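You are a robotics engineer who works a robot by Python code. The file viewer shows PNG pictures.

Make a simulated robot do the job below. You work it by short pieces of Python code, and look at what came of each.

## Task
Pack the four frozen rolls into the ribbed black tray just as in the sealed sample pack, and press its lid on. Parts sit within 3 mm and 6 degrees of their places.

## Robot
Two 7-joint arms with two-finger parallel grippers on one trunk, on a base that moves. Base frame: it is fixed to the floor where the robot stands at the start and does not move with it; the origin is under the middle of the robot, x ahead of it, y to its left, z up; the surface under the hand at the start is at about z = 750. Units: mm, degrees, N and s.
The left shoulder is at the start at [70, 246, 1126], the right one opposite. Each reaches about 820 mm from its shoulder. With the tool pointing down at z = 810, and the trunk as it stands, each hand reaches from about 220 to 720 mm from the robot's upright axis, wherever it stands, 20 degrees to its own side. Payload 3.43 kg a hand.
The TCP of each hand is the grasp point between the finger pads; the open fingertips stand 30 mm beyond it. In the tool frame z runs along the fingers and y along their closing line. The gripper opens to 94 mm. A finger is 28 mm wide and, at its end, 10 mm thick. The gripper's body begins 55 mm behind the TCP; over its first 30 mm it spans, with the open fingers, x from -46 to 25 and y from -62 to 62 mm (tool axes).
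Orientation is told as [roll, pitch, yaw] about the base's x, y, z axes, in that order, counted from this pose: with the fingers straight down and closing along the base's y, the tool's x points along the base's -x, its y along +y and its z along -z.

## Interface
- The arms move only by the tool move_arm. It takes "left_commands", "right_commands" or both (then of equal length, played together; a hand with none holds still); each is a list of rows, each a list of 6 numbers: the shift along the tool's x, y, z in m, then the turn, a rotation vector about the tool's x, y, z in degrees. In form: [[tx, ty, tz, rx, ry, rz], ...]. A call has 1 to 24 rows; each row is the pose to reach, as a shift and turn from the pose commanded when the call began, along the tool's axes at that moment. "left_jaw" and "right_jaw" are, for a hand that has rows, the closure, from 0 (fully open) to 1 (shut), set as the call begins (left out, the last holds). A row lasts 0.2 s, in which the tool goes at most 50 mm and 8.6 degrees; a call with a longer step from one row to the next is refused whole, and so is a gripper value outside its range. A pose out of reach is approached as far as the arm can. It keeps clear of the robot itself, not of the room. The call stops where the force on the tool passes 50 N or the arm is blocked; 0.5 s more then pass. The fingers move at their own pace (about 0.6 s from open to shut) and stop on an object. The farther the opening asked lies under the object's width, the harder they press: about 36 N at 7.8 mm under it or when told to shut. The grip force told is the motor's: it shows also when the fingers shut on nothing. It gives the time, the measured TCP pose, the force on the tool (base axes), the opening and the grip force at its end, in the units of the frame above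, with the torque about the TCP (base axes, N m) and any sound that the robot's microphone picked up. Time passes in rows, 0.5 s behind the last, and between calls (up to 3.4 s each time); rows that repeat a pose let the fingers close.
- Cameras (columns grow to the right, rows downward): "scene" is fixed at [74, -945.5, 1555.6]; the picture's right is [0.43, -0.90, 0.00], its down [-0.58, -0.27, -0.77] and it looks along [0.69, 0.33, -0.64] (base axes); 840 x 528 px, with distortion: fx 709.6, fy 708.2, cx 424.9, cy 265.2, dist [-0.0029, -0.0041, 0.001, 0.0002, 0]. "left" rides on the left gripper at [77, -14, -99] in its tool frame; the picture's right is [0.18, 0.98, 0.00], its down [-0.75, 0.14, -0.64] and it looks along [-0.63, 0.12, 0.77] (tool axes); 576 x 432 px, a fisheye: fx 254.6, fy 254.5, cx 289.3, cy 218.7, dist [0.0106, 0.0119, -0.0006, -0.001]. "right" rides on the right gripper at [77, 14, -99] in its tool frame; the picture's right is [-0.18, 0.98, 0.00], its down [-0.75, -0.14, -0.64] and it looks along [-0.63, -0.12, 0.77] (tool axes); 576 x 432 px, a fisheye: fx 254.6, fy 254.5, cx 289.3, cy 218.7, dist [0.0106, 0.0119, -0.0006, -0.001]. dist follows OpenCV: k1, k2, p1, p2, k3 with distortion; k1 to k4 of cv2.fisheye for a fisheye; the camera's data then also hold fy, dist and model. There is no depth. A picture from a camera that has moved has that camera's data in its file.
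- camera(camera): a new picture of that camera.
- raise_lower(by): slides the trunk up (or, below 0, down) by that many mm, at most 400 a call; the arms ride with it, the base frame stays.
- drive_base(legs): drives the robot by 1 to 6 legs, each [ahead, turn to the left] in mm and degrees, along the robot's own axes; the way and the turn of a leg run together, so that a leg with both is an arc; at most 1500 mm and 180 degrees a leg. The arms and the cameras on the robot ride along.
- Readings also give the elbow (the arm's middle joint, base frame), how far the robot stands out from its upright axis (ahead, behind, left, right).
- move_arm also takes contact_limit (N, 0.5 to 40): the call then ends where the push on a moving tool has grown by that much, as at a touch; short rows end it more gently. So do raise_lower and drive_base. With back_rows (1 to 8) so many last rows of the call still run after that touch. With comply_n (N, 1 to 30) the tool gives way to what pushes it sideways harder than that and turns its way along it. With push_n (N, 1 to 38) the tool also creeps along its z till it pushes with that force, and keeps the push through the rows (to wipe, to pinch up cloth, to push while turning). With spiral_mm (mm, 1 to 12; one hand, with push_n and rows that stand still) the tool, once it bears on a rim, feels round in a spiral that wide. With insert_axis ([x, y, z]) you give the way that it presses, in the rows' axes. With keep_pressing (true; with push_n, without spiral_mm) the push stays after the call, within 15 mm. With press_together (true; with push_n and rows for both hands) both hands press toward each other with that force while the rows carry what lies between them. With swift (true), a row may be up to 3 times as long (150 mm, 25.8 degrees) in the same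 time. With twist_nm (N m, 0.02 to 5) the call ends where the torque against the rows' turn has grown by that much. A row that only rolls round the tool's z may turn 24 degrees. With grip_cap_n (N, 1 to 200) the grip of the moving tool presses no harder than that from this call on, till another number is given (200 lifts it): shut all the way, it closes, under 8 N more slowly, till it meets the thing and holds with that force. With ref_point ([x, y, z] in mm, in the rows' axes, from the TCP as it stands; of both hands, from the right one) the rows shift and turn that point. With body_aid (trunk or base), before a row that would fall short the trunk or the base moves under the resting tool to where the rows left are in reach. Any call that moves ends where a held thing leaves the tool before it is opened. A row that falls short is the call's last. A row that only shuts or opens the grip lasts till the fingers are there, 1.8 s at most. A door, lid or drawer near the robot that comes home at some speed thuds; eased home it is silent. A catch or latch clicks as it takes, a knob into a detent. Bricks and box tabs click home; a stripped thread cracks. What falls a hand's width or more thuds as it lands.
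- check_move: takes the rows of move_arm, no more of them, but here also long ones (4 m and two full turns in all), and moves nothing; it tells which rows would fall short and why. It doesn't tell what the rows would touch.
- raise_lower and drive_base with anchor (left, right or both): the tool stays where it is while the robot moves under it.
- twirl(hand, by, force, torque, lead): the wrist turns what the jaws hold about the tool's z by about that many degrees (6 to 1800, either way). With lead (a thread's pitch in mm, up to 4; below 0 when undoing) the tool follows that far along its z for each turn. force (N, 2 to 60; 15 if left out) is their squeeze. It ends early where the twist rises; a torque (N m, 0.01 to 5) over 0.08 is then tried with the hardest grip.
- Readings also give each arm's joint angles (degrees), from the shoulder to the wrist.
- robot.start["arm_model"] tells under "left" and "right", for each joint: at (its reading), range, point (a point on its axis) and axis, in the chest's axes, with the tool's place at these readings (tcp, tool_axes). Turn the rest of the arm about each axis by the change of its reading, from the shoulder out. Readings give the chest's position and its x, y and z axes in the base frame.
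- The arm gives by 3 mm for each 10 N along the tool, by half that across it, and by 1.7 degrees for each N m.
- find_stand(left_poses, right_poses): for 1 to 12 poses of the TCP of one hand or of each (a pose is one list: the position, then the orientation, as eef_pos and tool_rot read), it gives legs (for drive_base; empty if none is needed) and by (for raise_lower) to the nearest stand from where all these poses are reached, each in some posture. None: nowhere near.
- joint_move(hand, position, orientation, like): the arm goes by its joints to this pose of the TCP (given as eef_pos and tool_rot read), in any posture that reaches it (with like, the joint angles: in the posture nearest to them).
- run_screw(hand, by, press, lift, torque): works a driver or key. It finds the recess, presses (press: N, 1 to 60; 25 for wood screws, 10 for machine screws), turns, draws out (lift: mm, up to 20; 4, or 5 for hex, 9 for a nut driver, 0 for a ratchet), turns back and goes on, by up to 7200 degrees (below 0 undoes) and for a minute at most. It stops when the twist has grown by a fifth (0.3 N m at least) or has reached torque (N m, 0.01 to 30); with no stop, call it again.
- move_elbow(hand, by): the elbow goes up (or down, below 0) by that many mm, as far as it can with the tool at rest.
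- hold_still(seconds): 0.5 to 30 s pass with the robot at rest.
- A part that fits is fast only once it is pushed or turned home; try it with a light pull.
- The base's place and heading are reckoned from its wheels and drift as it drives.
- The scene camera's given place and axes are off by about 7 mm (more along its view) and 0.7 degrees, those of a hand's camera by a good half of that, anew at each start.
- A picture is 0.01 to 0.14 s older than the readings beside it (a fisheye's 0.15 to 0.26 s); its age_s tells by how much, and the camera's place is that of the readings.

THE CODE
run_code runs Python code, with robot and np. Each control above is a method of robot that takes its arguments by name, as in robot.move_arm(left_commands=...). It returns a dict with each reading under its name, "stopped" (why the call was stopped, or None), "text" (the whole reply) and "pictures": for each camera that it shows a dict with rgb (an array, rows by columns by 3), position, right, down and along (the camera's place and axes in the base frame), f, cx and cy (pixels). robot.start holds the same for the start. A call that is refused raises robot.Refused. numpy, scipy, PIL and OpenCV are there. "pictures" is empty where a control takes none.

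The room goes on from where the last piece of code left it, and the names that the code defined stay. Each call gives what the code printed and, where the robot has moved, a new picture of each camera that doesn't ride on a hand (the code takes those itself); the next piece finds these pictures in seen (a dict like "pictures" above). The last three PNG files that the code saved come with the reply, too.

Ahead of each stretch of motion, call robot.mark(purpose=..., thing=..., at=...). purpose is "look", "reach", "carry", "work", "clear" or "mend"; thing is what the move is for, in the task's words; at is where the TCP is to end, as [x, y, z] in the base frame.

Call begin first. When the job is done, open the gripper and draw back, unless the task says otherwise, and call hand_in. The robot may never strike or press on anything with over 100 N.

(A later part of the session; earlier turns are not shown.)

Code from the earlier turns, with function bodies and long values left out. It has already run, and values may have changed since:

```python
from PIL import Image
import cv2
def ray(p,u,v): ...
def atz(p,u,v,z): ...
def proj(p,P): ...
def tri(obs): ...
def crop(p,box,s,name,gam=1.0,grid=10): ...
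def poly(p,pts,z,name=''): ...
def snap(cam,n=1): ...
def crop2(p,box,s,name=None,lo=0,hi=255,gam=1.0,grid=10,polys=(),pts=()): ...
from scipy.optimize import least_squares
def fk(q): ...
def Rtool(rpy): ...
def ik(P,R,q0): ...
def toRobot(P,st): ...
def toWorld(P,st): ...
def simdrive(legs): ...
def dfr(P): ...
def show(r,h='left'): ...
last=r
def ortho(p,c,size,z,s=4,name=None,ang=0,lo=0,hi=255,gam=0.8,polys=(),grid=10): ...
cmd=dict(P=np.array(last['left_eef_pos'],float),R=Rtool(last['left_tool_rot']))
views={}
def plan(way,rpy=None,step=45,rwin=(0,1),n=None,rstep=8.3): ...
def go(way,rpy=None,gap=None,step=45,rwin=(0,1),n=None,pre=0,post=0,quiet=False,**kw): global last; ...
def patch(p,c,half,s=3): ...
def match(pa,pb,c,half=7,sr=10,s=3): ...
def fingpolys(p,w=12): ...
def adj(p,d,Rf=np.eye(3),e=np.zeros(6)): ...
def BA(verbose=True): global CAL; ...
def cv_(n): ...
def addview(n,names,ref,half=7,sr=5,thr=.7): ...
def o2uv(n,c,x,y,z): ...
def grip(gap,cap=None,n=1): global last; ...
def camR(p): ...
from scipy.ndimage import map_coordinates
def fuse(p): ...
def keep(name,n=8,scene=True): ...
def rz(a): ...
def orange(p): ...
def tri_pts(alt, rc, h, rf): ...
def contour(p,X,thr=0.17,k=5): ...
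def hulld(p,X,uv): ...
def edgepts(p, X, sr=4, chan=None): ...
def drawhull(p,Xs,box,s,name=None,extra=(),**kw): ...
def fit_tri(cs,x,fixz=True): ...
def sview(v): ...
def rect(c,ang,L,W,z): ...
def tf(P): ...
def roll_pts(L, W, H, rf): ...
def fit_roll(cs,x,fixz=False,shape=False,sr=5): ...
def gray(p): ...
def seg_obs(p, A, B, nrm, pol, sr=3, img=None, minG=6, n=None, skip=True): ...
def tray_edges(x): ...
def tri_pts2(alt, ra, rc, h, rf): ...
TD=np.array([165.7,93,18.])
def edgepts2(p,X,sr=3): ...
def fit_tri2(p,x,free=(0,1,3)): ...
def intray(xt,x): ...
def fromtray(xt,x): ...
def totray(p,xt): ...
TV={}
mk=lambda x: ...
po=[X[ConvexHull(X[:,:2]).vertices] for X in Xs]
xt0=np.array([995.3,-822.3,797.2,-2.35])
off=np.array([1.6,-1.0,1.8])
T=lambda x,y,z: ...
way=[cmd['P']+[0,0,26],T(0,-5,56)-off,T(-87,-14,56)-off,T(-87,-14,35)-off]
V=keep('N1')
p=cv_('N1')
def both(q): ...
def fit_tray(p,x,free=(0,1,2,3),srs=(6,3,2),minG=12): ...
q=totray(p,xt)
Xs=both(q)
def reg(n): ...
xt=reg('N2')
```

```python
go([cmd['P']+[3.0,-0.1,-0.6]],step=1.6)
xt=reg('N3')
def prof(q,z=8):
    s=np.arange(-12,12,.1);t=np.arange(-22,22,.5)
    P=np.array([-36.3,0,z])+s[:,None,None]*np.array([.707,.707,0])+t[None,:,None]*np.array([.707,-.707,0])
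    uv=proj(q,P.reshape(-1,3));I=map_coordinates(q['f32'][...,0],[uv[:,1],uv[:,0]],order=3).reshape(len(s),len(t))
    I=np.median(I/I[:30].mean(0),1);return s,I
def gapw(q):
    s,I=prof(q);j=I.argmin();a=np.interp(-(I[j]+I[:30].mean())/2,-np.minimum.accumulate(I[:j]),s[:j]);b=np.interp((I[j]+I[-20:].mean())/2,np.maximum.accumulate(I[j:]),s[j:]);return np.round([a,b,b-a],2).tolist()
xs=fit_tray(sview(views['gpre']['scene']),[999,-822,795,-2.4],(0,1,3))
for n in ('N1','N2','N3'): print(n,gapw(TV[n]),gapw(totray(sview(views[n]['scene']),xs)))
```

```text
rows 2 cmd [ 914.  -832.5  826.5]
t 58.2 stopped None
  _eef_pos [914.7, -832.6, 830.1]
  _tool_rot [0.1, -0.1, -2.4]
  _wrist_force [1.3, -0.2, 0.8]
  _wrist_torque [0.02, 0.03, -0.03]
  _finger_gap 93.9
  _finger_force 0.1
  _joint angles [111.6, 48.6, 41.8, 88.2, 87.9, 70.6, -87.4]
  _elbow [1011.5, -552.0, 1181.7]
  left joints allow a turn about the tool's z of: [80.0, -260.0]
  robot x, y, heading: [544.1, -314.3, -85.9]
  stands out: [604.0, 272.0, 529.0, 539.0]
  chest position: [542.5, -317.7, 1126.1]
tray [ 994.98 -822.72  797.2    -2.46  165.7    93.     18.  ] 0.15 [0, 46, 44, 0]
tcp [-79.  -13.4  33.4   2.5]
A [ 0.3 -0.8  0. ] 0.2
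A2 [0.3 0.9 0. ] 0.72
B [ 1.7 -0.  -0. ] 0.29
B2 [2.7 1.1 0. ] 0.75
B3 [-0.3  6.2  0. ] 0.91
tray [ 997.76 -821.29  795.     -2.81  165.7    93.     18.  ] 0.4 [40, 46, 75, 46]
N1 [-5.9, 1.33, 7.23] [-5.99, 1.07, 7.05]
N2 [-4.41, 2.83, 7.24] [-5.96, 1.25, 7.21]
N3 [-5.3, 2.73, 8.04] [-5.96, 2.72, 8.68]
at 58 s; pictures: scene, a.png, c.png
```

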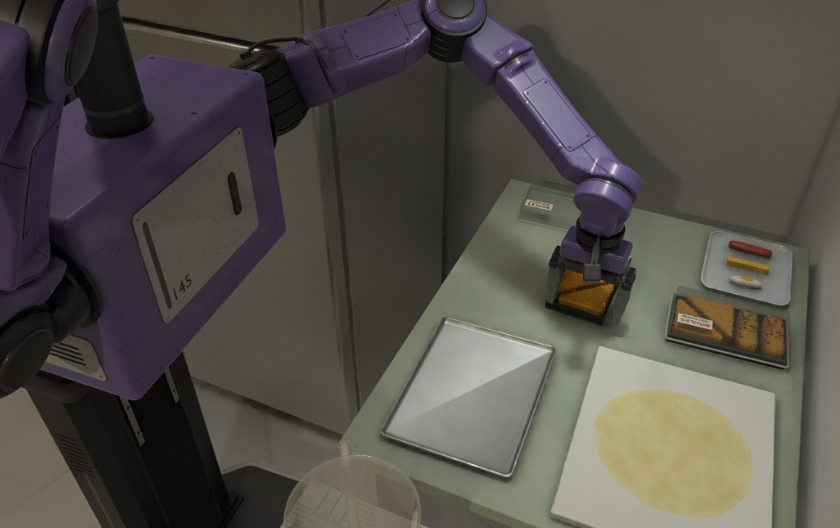

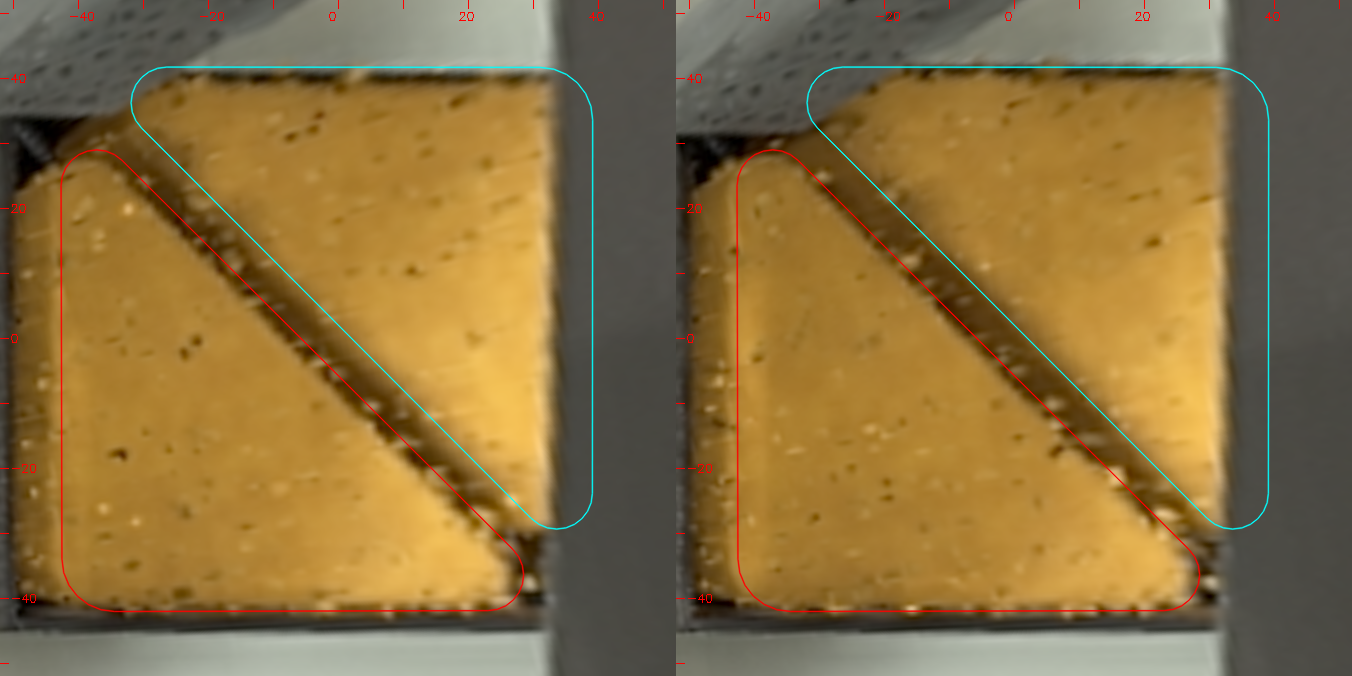

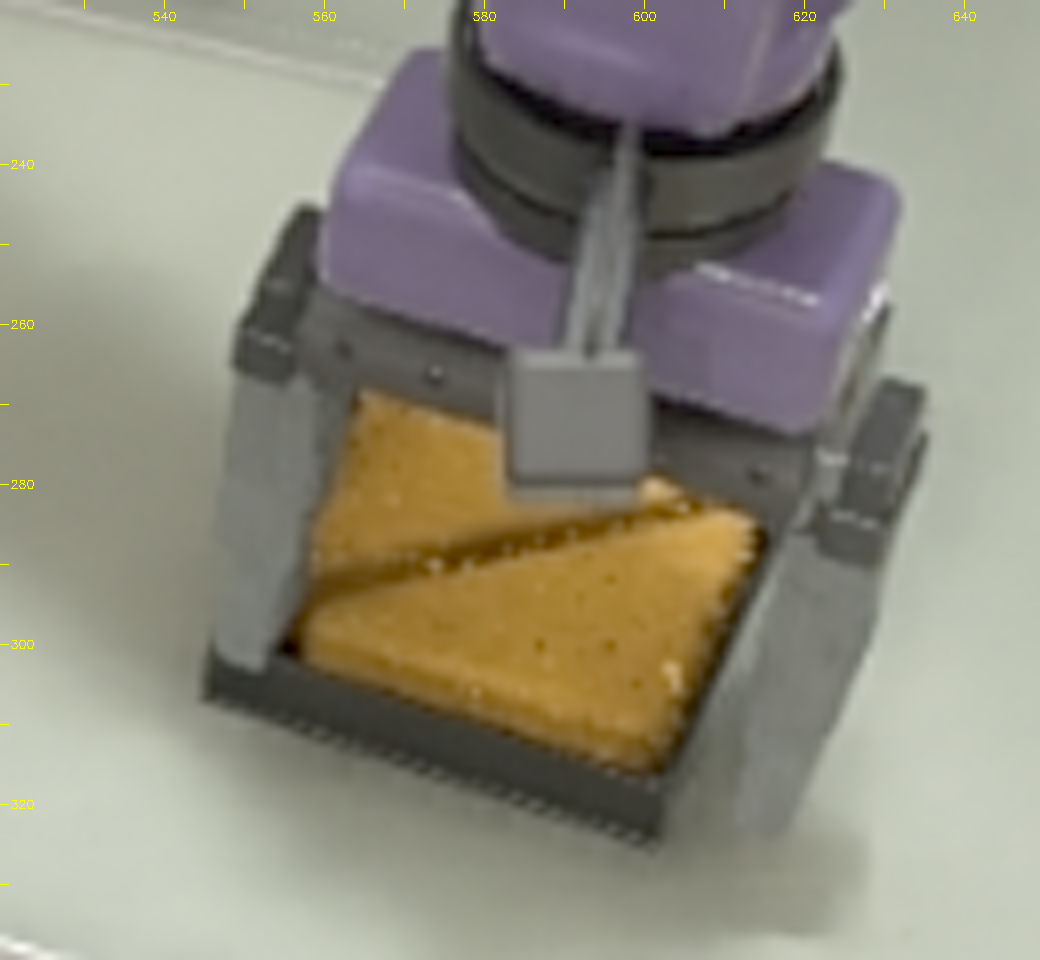

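```python
Pl=poly(cv_('S'),[(516.8,218.6),(609.5,239),(619,208.8),(530,190.5)],779.5,'lid bead')
print(atz(cv_('R1'),273,231,781),atz(cv_('R1'),441.5,241.5,781),atz(cv_('B1'),67.5,140.5,781))
```

```text
lid bead centre [1184.3 -735.2  779.5]
    [1126.7 -652.   779.5] len 173.7 ang -85.8
    [1139.3 -825.2  779.5] len 103.2 ang 3.3
    [1242.3 -819.3  779.5] len 175.3 ang 94.4
    [1228.8 -644.5  779.5] len 102.4 ang -175.8
[1129.9 -825.   781. ] [1120.5 -652.2  781. ] [1120.4 -655.1  781. ]
at 58 s; pictures: none, as the robot has not moved
```

```python
tgt=np.array([1179,-736.3,858]);yaw=94.0
c=tgt-[1.6,-1,3]
way=[cmd['P']+[-4,0,60],[970,-812,888],[1125,-755,888],[c[0],c[1],888],c]
rows,P,_=plan(way,[0,0,yaw],rwin=(.14,.92));print(robot.check_move(left_commands=rows)['text']);print(P[:4])
robot.mark(purpose='reach',thing='lid',at=[1179,-736.3,828])
go(way,[0,0,yaw],rwin=(.14,.92))
V=keep('lpre',16);p=cv_('lpre')
_=crop2(V,(0,0,576,432),2,'a.png',0,230,0.9,20)
_=crop2(V,(180,10,420,290),4,'b.png',90,210,1)
_=crop2(V['scene'],(500,140,660,340),6,'c.png',0,200,0.7)
```

```text
every row is in reach
[[ 913.3 -832.5  837.1]
 [ 912.4 -832.3  858.4]
 [ 921.2 -828.8  882.1]
 [ 945.5 -820.4  887.4]]
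rows 15 cmd [1177.4 -735.3  855. ]
t 61.7 stopped None
  _eef_pos [1178.4, -736.0, 857.8]
  _tool_rot [-0.1, -0.2, 93.7]
  _wrist_force [-0.3, -0.5, -0.2]
  _wrist_torque [0.03, 0.01, -0.02]
  _finger_gap 93.9
  _finger_force 0.1
  _joint angles [125.9, 75.0, 30.5, 73.1, 82.5, 82.5, -33.6]
  _elbow [1076.7, -436.3, 1158.6]
  left joints allow a turn about the tool's z of: [130.0, -200.0]
  robot x, y, heading: [544.1, -314.3, -85.9]
  stands out: [569.0, 272.0, 665.0, 539.0]
  chest position: [542.5, -317.5, 1126.1]
at 62 s; pictures: scene, a.png, b.png, c.png
```

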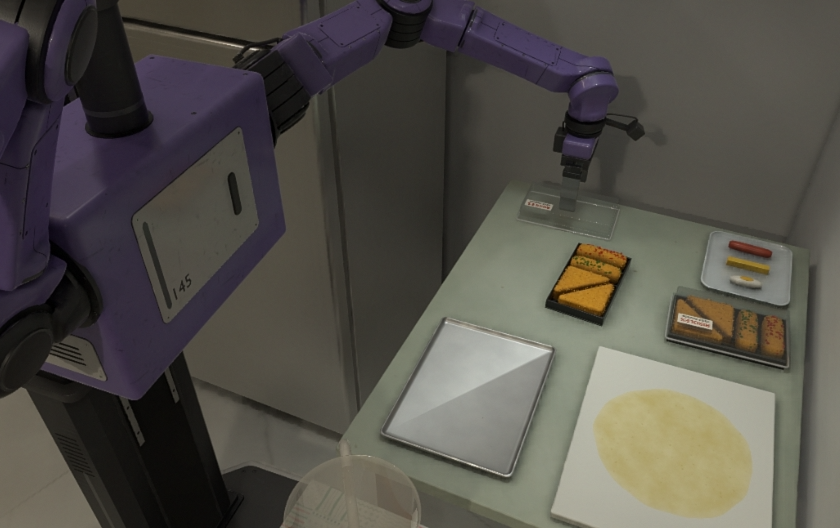

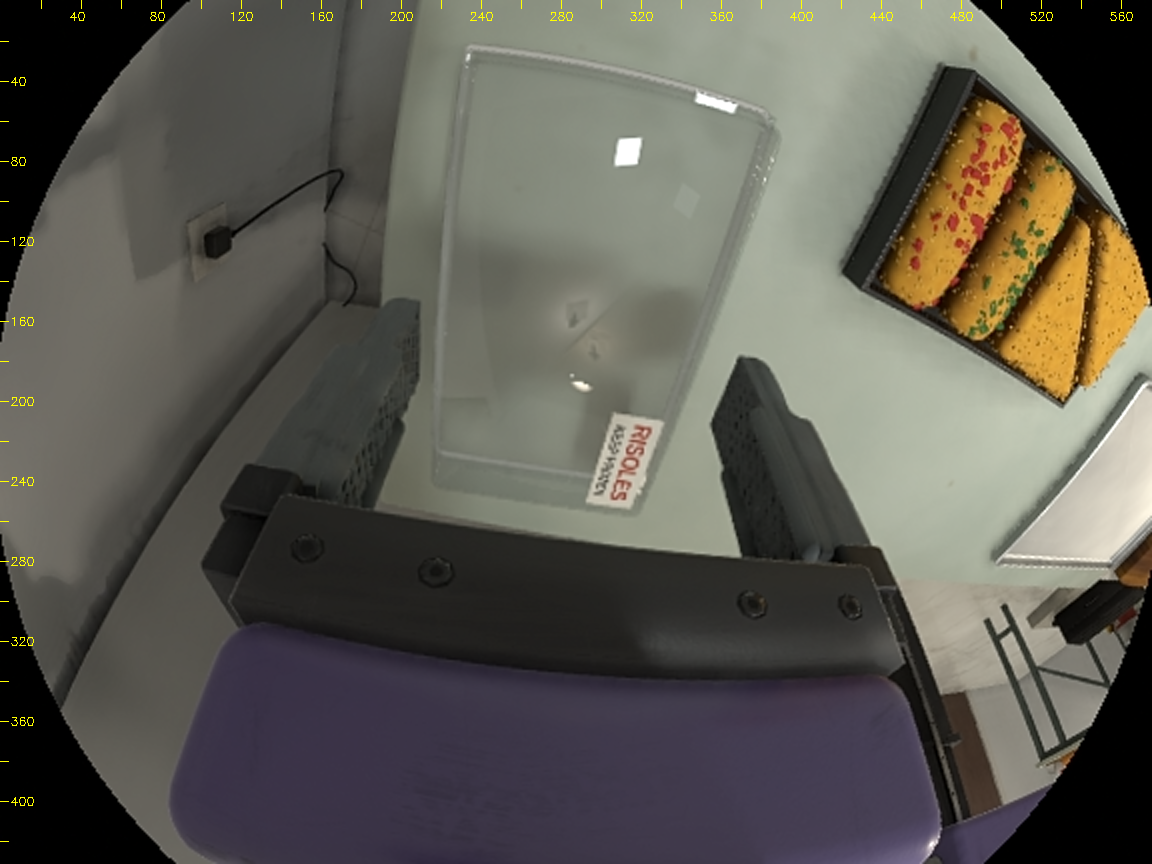

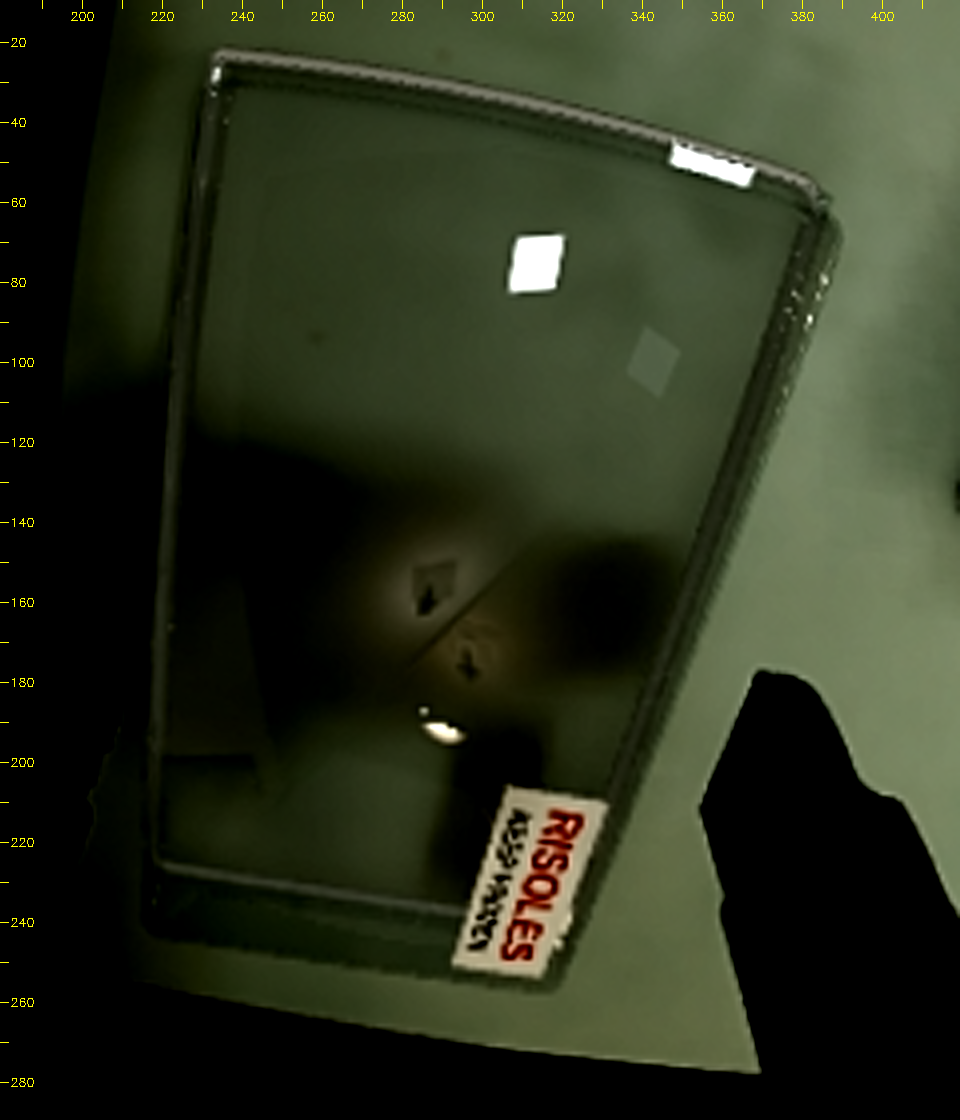

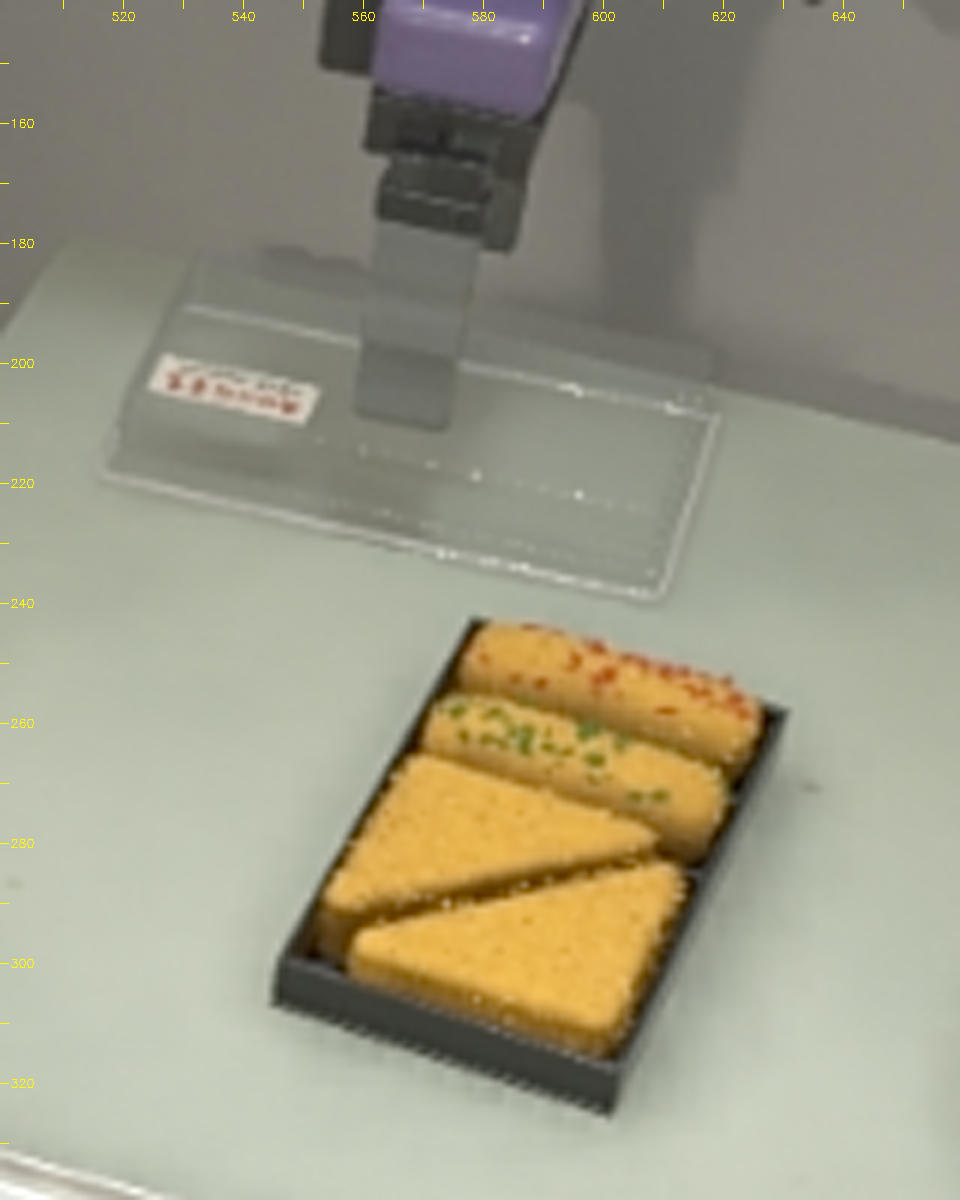

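```python
xtl=fit_tray(p,[995,-822,797.2,-2.4])
def hp(p,sg=12):
    q=dict(p);f=np.log(p['f32']+10);g=f.mean(-1,keepdims=True);q['f32']=(128+500*(f-cv2.medianBlur((g[...,0]*40).astype(np.uint8),31)[...,None]/40.)).astype(np.float32)
    b=cv2.GaussianBlur(cv2.medianBlur((g[...,0]*45).astype(np.uint8),31).astype(np.float32)/45,(0,0),4)
    q['f32']=(128+500*(f-b[...,None])).astype(np.float32);return q
ph=hp(p);c0=p['P'][:2];a0=np.degrees(np.arctan2(-p['R'][1,0],-p['R'][0,0]));print(p['P'],a0)
Image.fromarray(np.vstack([ortho(ph,c0,(210,125),z,5.5,ang=a0,lo=30,hi=230,gam=1) for z in (781,811)])).save('a.png')
B1=cv_('B1')
for a,b in (((42.4,80.2),(306,205.7)),((57.3,94.6),(331.7,209.8)),((42.8,141),(315.3,254.5)),((28.8,126.3),(292.3,250.8))):
    print(*tri([(B1,*a),(p,*b)]))
_=crop2(hp(B1),(20,60,120,155),12,'b.png',30,230)
_=crop2(ph,(300,30,410,270),5,'c.png',30,230)
```

```text
tray [ 997.75 -820.93  796.6    -2.59  165.7    93.     18.  ] 0.06 [51, 1, 27, 46]
[1179.1 -736.4  857.7] 93.77240021643281
[1157.2 -705.6  803.5] [np.float64(0.4402536671468063), np.float64(0.440253667146733)]
[1137.1 -707.3  804. ] [np.float64(0.43463644034251825), np.float64(0.4346364403424251)]
[1133.4 -656.7  804.3] [np.float64(0.747614168489235), np.float64(0.7476141684892045)]
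[1154.4 -655.8  803.8] [np.float64(0.8029929478051856), np.float64(0.8029929478049544)]
at 62 s; pictures: a.png, b.png, c.png
```

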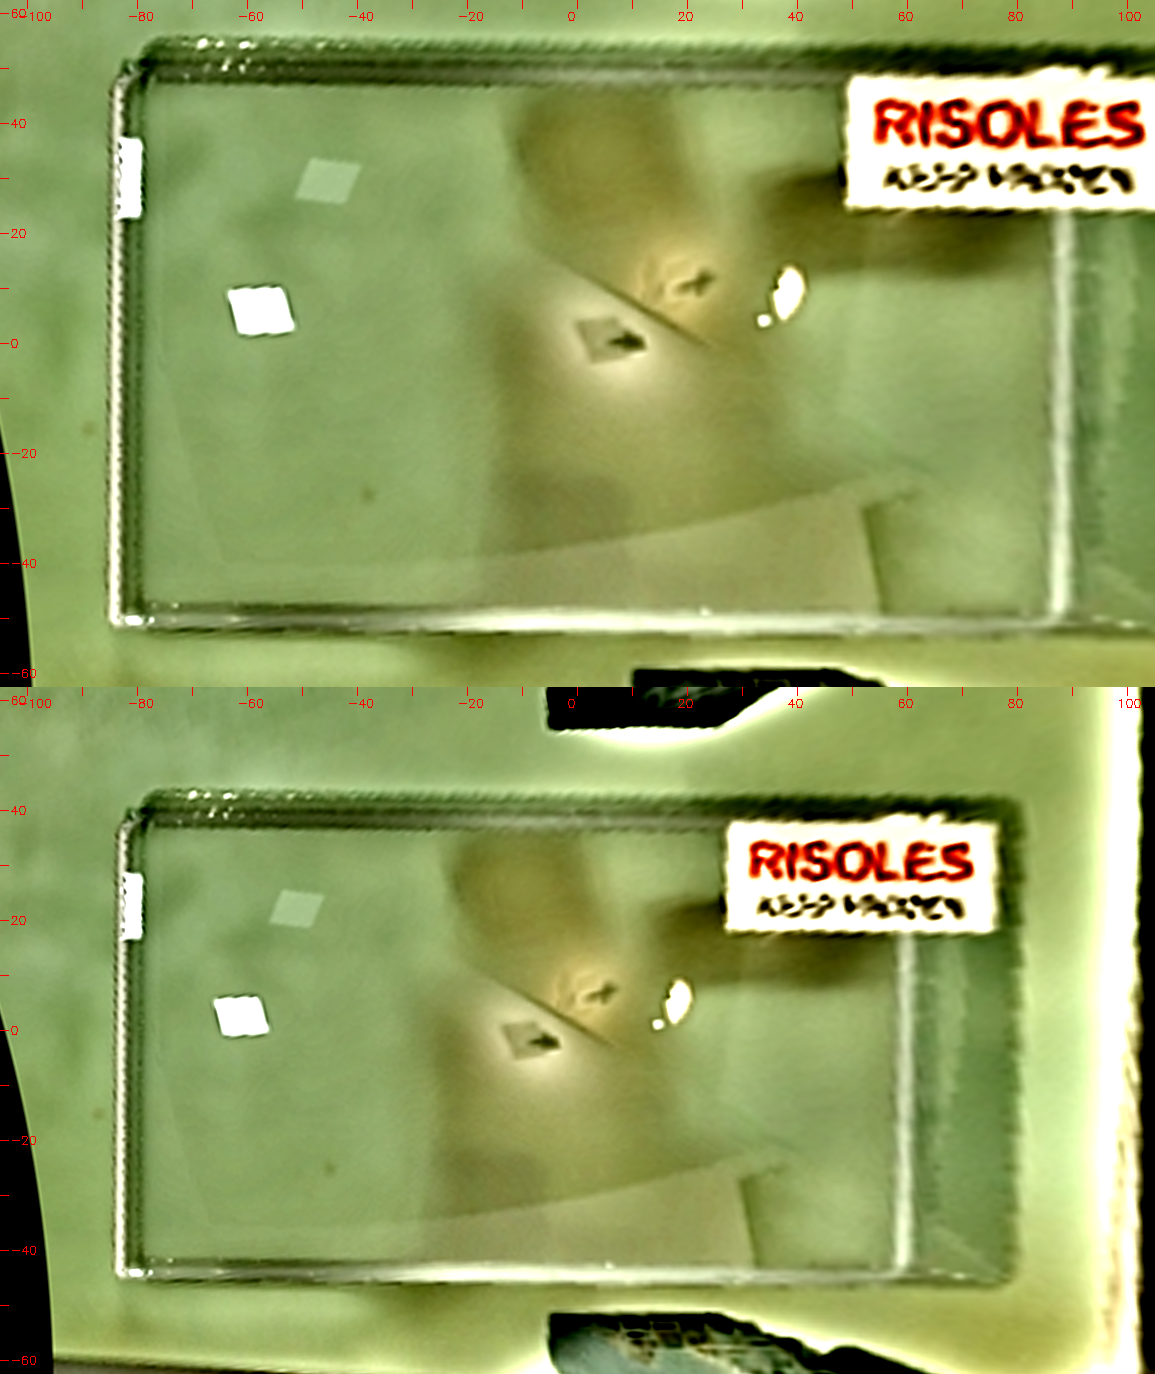

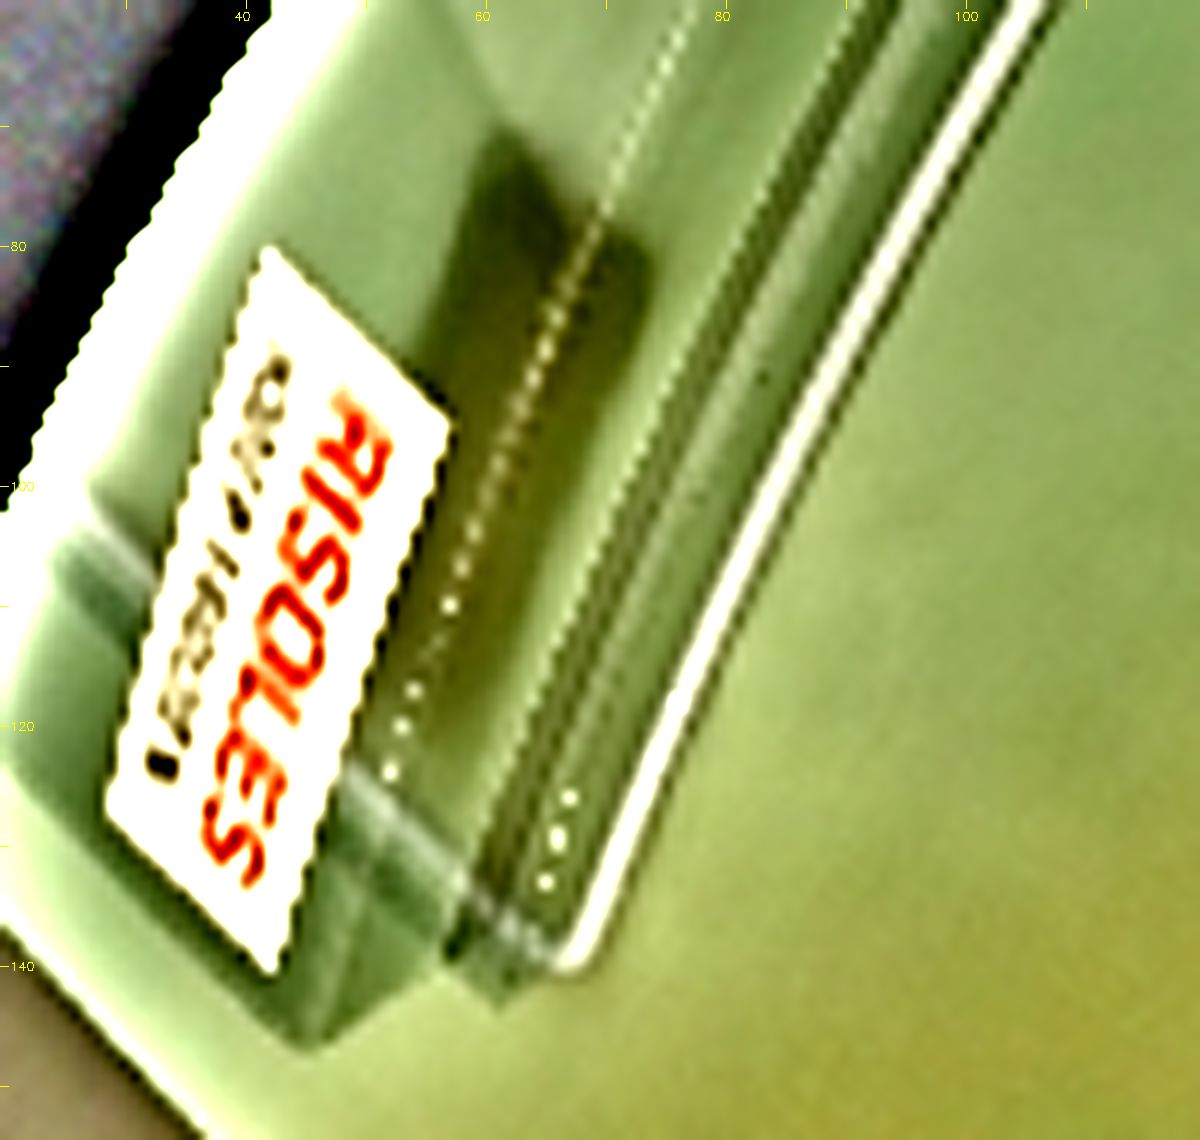

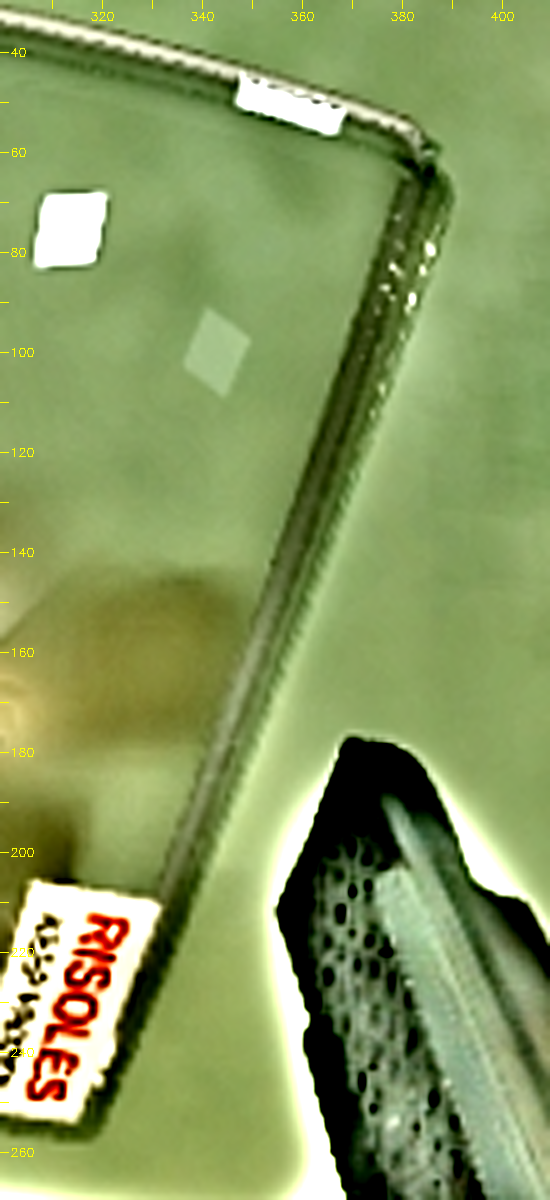

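```python
def ridge_obs(p,A,B,sr=3,minG=1.5):
    img=p['f32'][...,0]*.5+p['f32'][...,2]*1.0-p['f32'][...,1]*1.0
    n=int(np.linalg.norm(B-A)/2);t=(np.arange(n)+.5)/n;t=t[3:-3]
    Q=A+t[:,None]*(B-A);c=proj(p,Q);d=proj(p,Q+(B-A)*1e-3)-c;N=np.c_[d[:,1],-d[:,0]];N/=np.linalg.norm(N,axis=1)[:,None]
    o=np.arange(-sr-2.5,sr+2.51,.125);G=c[:,None]+N[:,None]*o[None,:,None]
    I=map_coordinates(cv2.GaussianBlur(img,(0,0),.9),[G[...,1],G[...,0]],order=3)
    D=I[:,20:-20]-(I[:,:-40]+I[:,40:])/2;j=D.argmax(1);ok=(D.max(1)>minG)&(j>0)&(j<D.shape[1]-1)&(c[:,1]>6)
    return t[ok],(c+N*o[j+20][:,None])[ok],N[ok]
LD=np.array([171.7,99.0])
def fit_lid(p,x,free=(0,1,2,3),srs=(5,3,2)):
    x=np.r_[x[:4],LD].astype(float);free=list(free)
    for sr in srs:
        ob=[ridge_obs(p,A,B,sr) for A,B,n in tray_edges(x)]
        def f(y):
            z=x.copy();z[free]=y
            return np.concatenate([((proj(p,A+t[:,None]*(B-A))-uv)*N).sum(1) for (A,B,n),(t,uv,N) in zip(tray_edges(z),ob) if len(t)])
        s=least_squares(f,x[free],loss='cauchy',f_scale=.4,diff_step=1e-6);x[free]=s.x
    with np.printoptions(precision=2): print('lid',x,round(np.median(abs(s.fun)),2),[len(o[0]) for o in ob])
    return x
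def handframe(p): return np.r_[p['P'],np.degrees(np.arctan2(-p['R'][1,0],-p['R'][0,0]))%360]
xl=fit_lid(p,fromtray(handframe(p),[2.35,-1,781-857.7,-.4]),(0,1,3,4,5))
xl=fit_lid(p,xl);rel=intray(handframe(p),xl);print(np.round(rel,2).tolist())
d=xl[:3]-p['P'];d[2]=-14.5
go([cmd['P']+d],[0,0,yaw+rel[3]],step=9);yaw+=rel[3]
V=keep('l2',16);p=cv_('l2');xl=fit_lid(p,xl);rel=intray(handframe(p),xl);print(np.round(rel,2).tolist())
def lidview(p,xl):
    ph=hp(p);h=handframe(p)
    Image.fromarray(np.vstack([ortho(ph,h[:2],(210,125),z,5.5,ang=h[3],lo=30,hi=230,gam=1,polys=po_) for z,po_ in ((xl[2],[rect(xl,xl[3],*LD,0)]),(xl[2]+28,[rect(h,h[3],26,94,0)]))])).save('a.png')
lidview(p,xl)
```

```text
lid [1179.99 -734.22  781.01   93.38  172.02   99.64] 0.12 [47, 36, 80, 40]
lid [1180.13 -734.39  781.56   93.39  171.7    99.  ] 0.13 [53, 36, 79, 40]
[1.96, -1.19, -76.15, -0.38]
rows 2 cmd [1178.5 -733.3  840.5]
t 62.5 stopped None
  _eef_pos [1180.1, -734.6, 843.6]
  _tool_rot [-0.1, -0.2, 93.7]
  _wrist_force [-0.2, 0.8, 0.7]
  _wrist_torque [0.0, 0.0, -0.01]
  _finger_gap 93.9
  _finger_force 0.1
  _joint angles [123.0, 74.6, 30.8, 72.4, 84.5, 79.6, -33.1]
  _elbow [1073.2, -439.3, 1151.9]
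  left joints allow a turn about the tool's z of: [130.0, -200.0]
  robot x, y, heading: [544.1, -314.3, -85.9]
  stands out: [567.0, 272.0, 666.0, 539.0]
  chest position: [542.7, -317.7, 1126.1]
lid [1181.19 -734.86  782.26   93.5   171.7    99.  ] 0.14 [62, 38, 79, 43]
[0.28, -0.41, -61.05, -0.23]
at 63 s; pictures: scene, a.png
```

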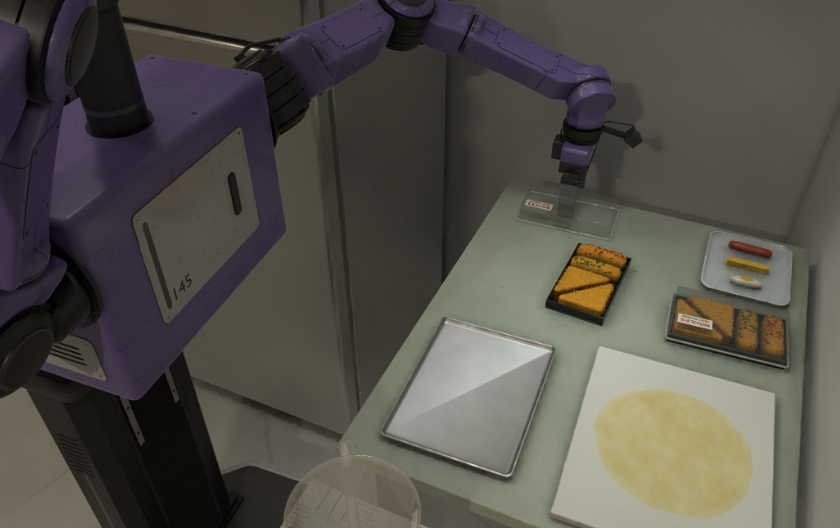

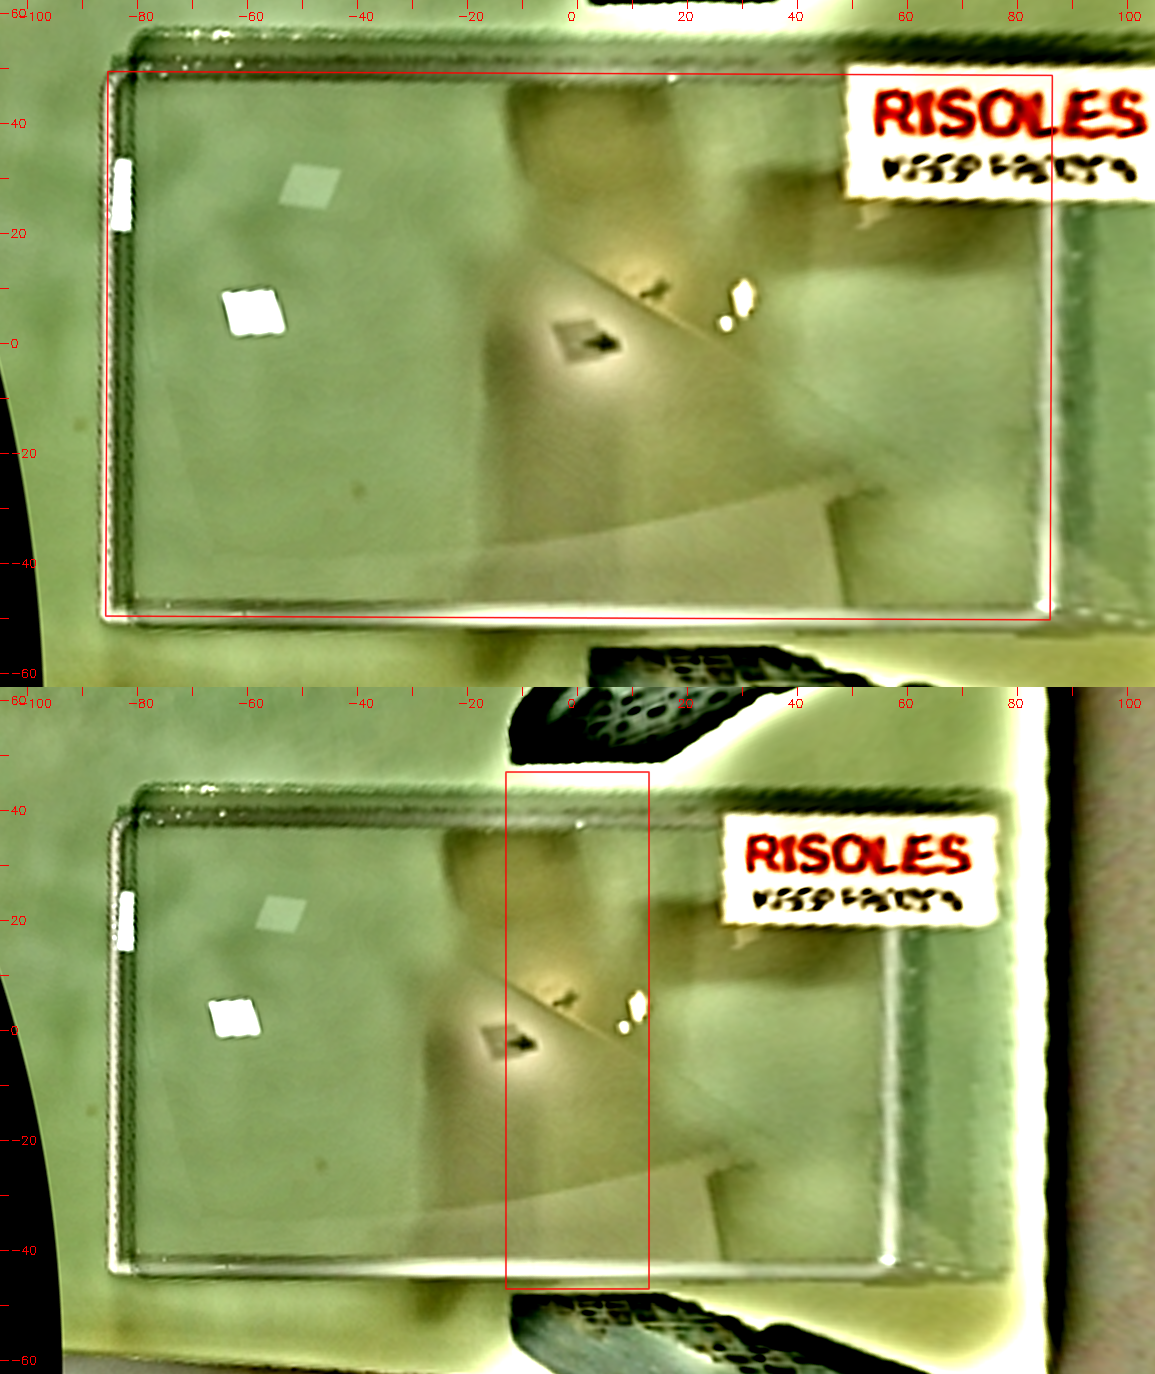

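```python
robot.mark(purpose='reach',thing='lid',at=[1181,-734.8,824.5])
go([cmd['P']+[0.3,0.2,-18.7]],step=6,contact_limit=3)
V=keep('l3',12);p=cv_('l3');xl=fit_lid(p,xl);rel=intray(handframe(p),xl);print(np.round(rel,2).tolist())
if last['stopped'] is None:
    grip(0,20)
    V=keep('l4',16);p=cv_('l4');xl=fit_lid(p,xl);rel=intray(handframe(p),xl);print(np.round(rel,2).tolist())
lidview(p,xl)
_=crop2(V,(150,0,450,290),4,'b.png',0,230,0.9,20)
```

```text
rows 5 cmd [1178.8 -733.1  821.8]
t 63.7 stopped stopped in row 4 (left hand): the force on the tool changed by as much as was asked; the commanded pose now lies on the row's line, as far along as the tool got
  _eef_pos [1179.6, -733.8, 839.4]
  _tool_rot [0.0, -0.2, 93.7]
  _wrist_force [0.6, -1.0, 1.4]
  _wrist_torque [-0.03, 0.03, 0.09]
  _finger_gap 93.8
  _finger_force 0.0
  _joint angles [122.3, 74.5, 31.0, 72.2, 85.0, 79.1, -33.1]
  _elbow [1075.1, -440.7, 1154.2]
  left joints allow a turn about the tool's z of: [130.0, -200.0]
  robot x, y, heading: [544.1, -314.3, -85.9]
  stands out: [567.0, 272.0, 666.0, 539.0]
  chest position: [542.6, -317.6, 1126.0]
  stopped in row 4 (left hand): the force on the tool changed by as much as was asked; the commanded pose now lies on the row's line, as far along as the tool got
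lid [1180.63 -734.31  782.98   93.59  171.7    99.  ] 0.13 [60, 43, 79, 42]
[0.05, 0.13, -56.45, -0.12]
at 64 s; pictures: scene, a.png, b.png
```

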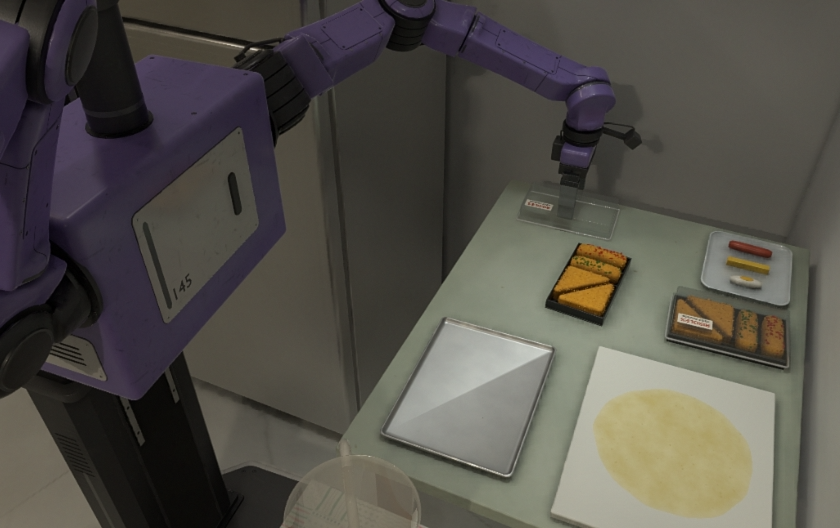

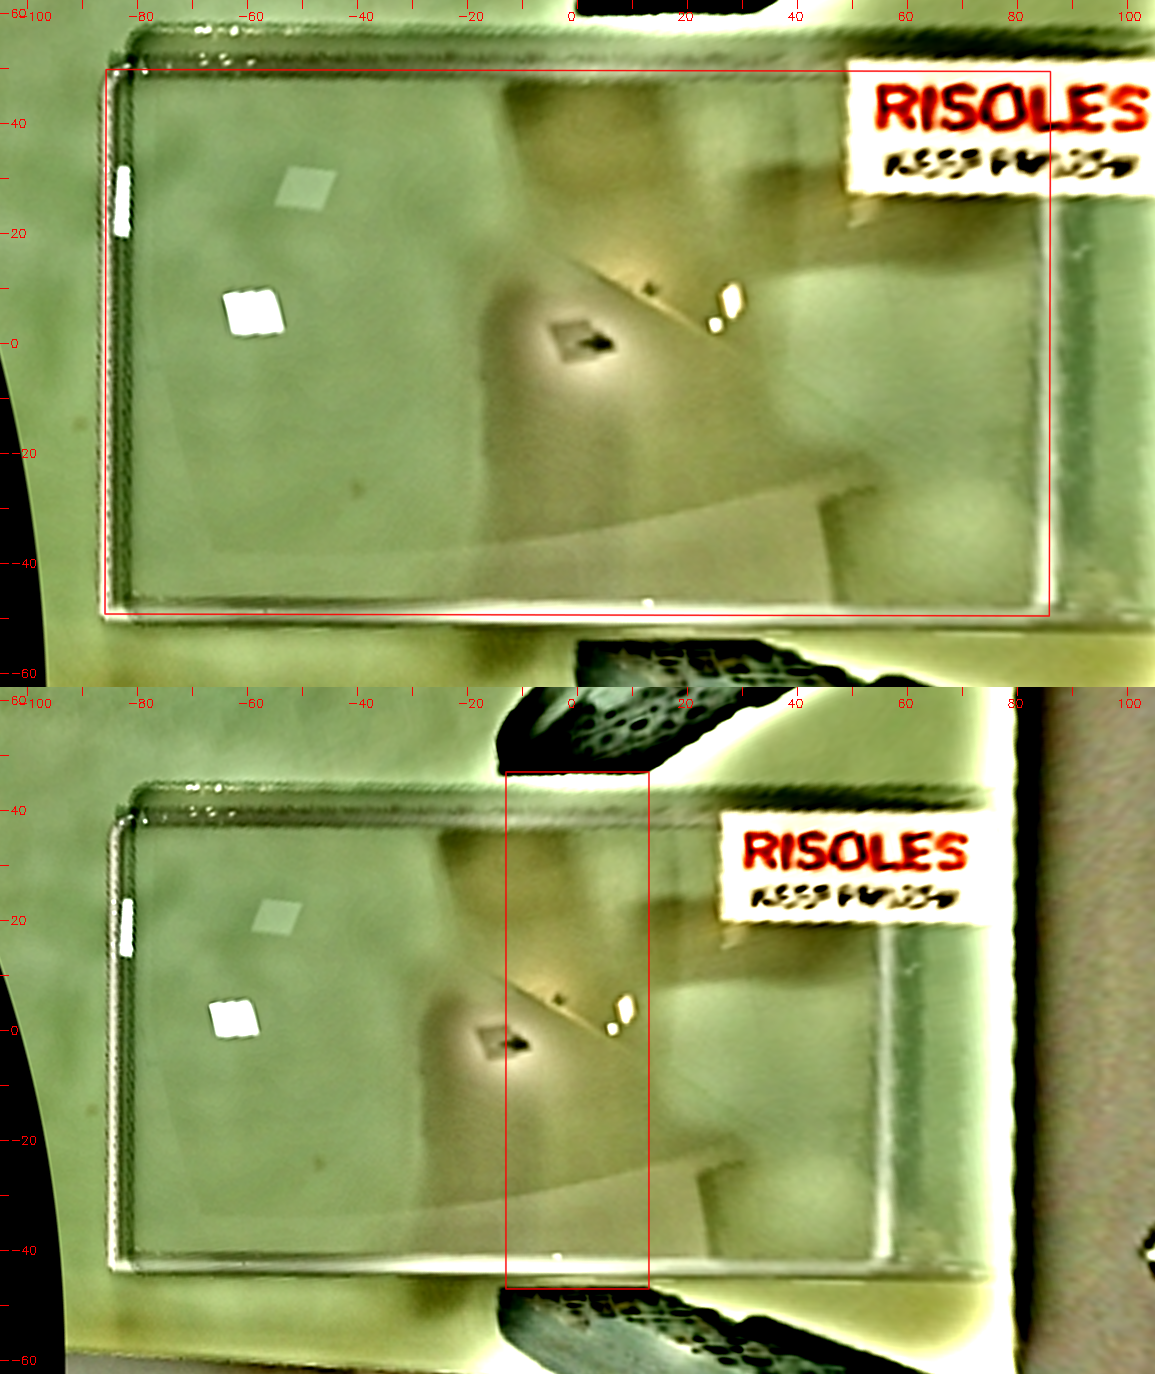

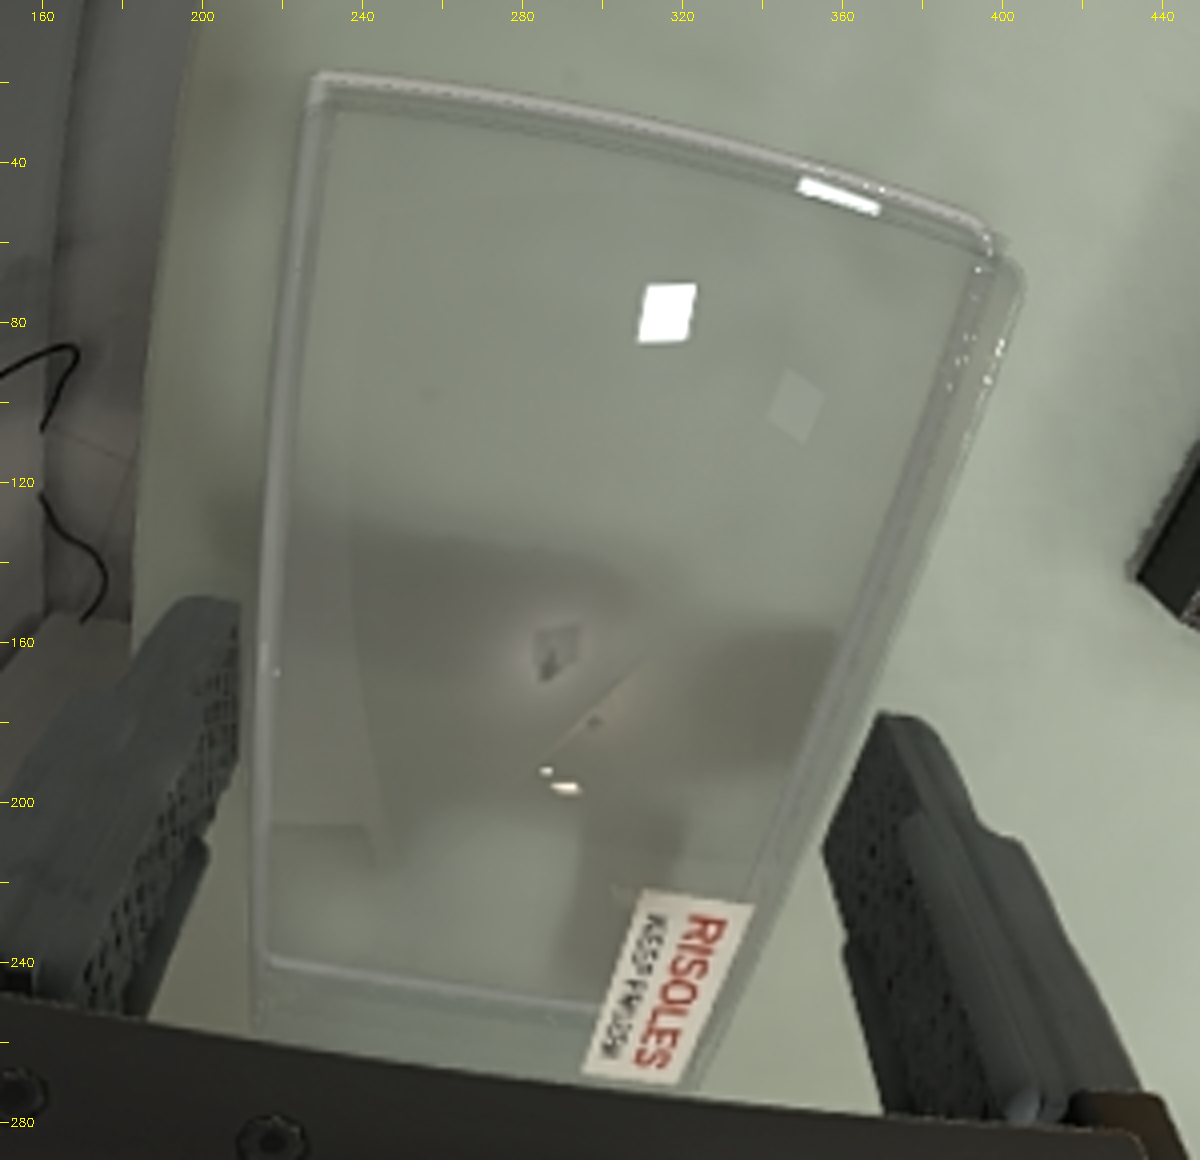

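```python
cmd['P']=np.array([1178.6,-733.3,836.3]);cmd['R']=Rtool([0,0,yaw])
robot.mark(purpose='mend',thing='lid',at=[1180,-734,838])
go([cmd['P']+[0,0,-2]],post=2)
V=keep('l3b',12);p=cv_('l3b');xl=fit_lid(p,xl);rel=intray(handframe(p),xl);print(np.round(rel,2).tolist())
```

```text
rows 3 cmd [1178.6 -733.3  834.3]
t 64.4 stopped None
  _eef_pos [1179.5, -733.8, 839.3]
  _tool_rot [0.0, -0.2, 93.7]
  _wrist_force [-0.2, 1.6, 5.1]
  _wrist_torque [0.06, 0.1, -0.01]
  _finger_gap 93.9
  _finger_force 0.0
  _joint angles [121.8, 74.1, 31.1, 71.8, 85.5, 78.9, -33.3]
  _elbow [1074.1, -441.1, 1154.7]
  left joints allow a turn about the tool's z of: [130.0, -200.0]
  robot x, y, heading: [544.1, -314.2, -85.8]
  stands out: [567.0, 272.0, 666.0, 540.0]
  chest position: [542.7, -317.2, 1124.7]
lid [1180.53 -734.43  783.01   93.55  171.7    99.  ] 0.13 [63, 43, 79, 42]
[0.02, 0.17, -56.29, -0.18]
at 64 s; pictures: scene
```

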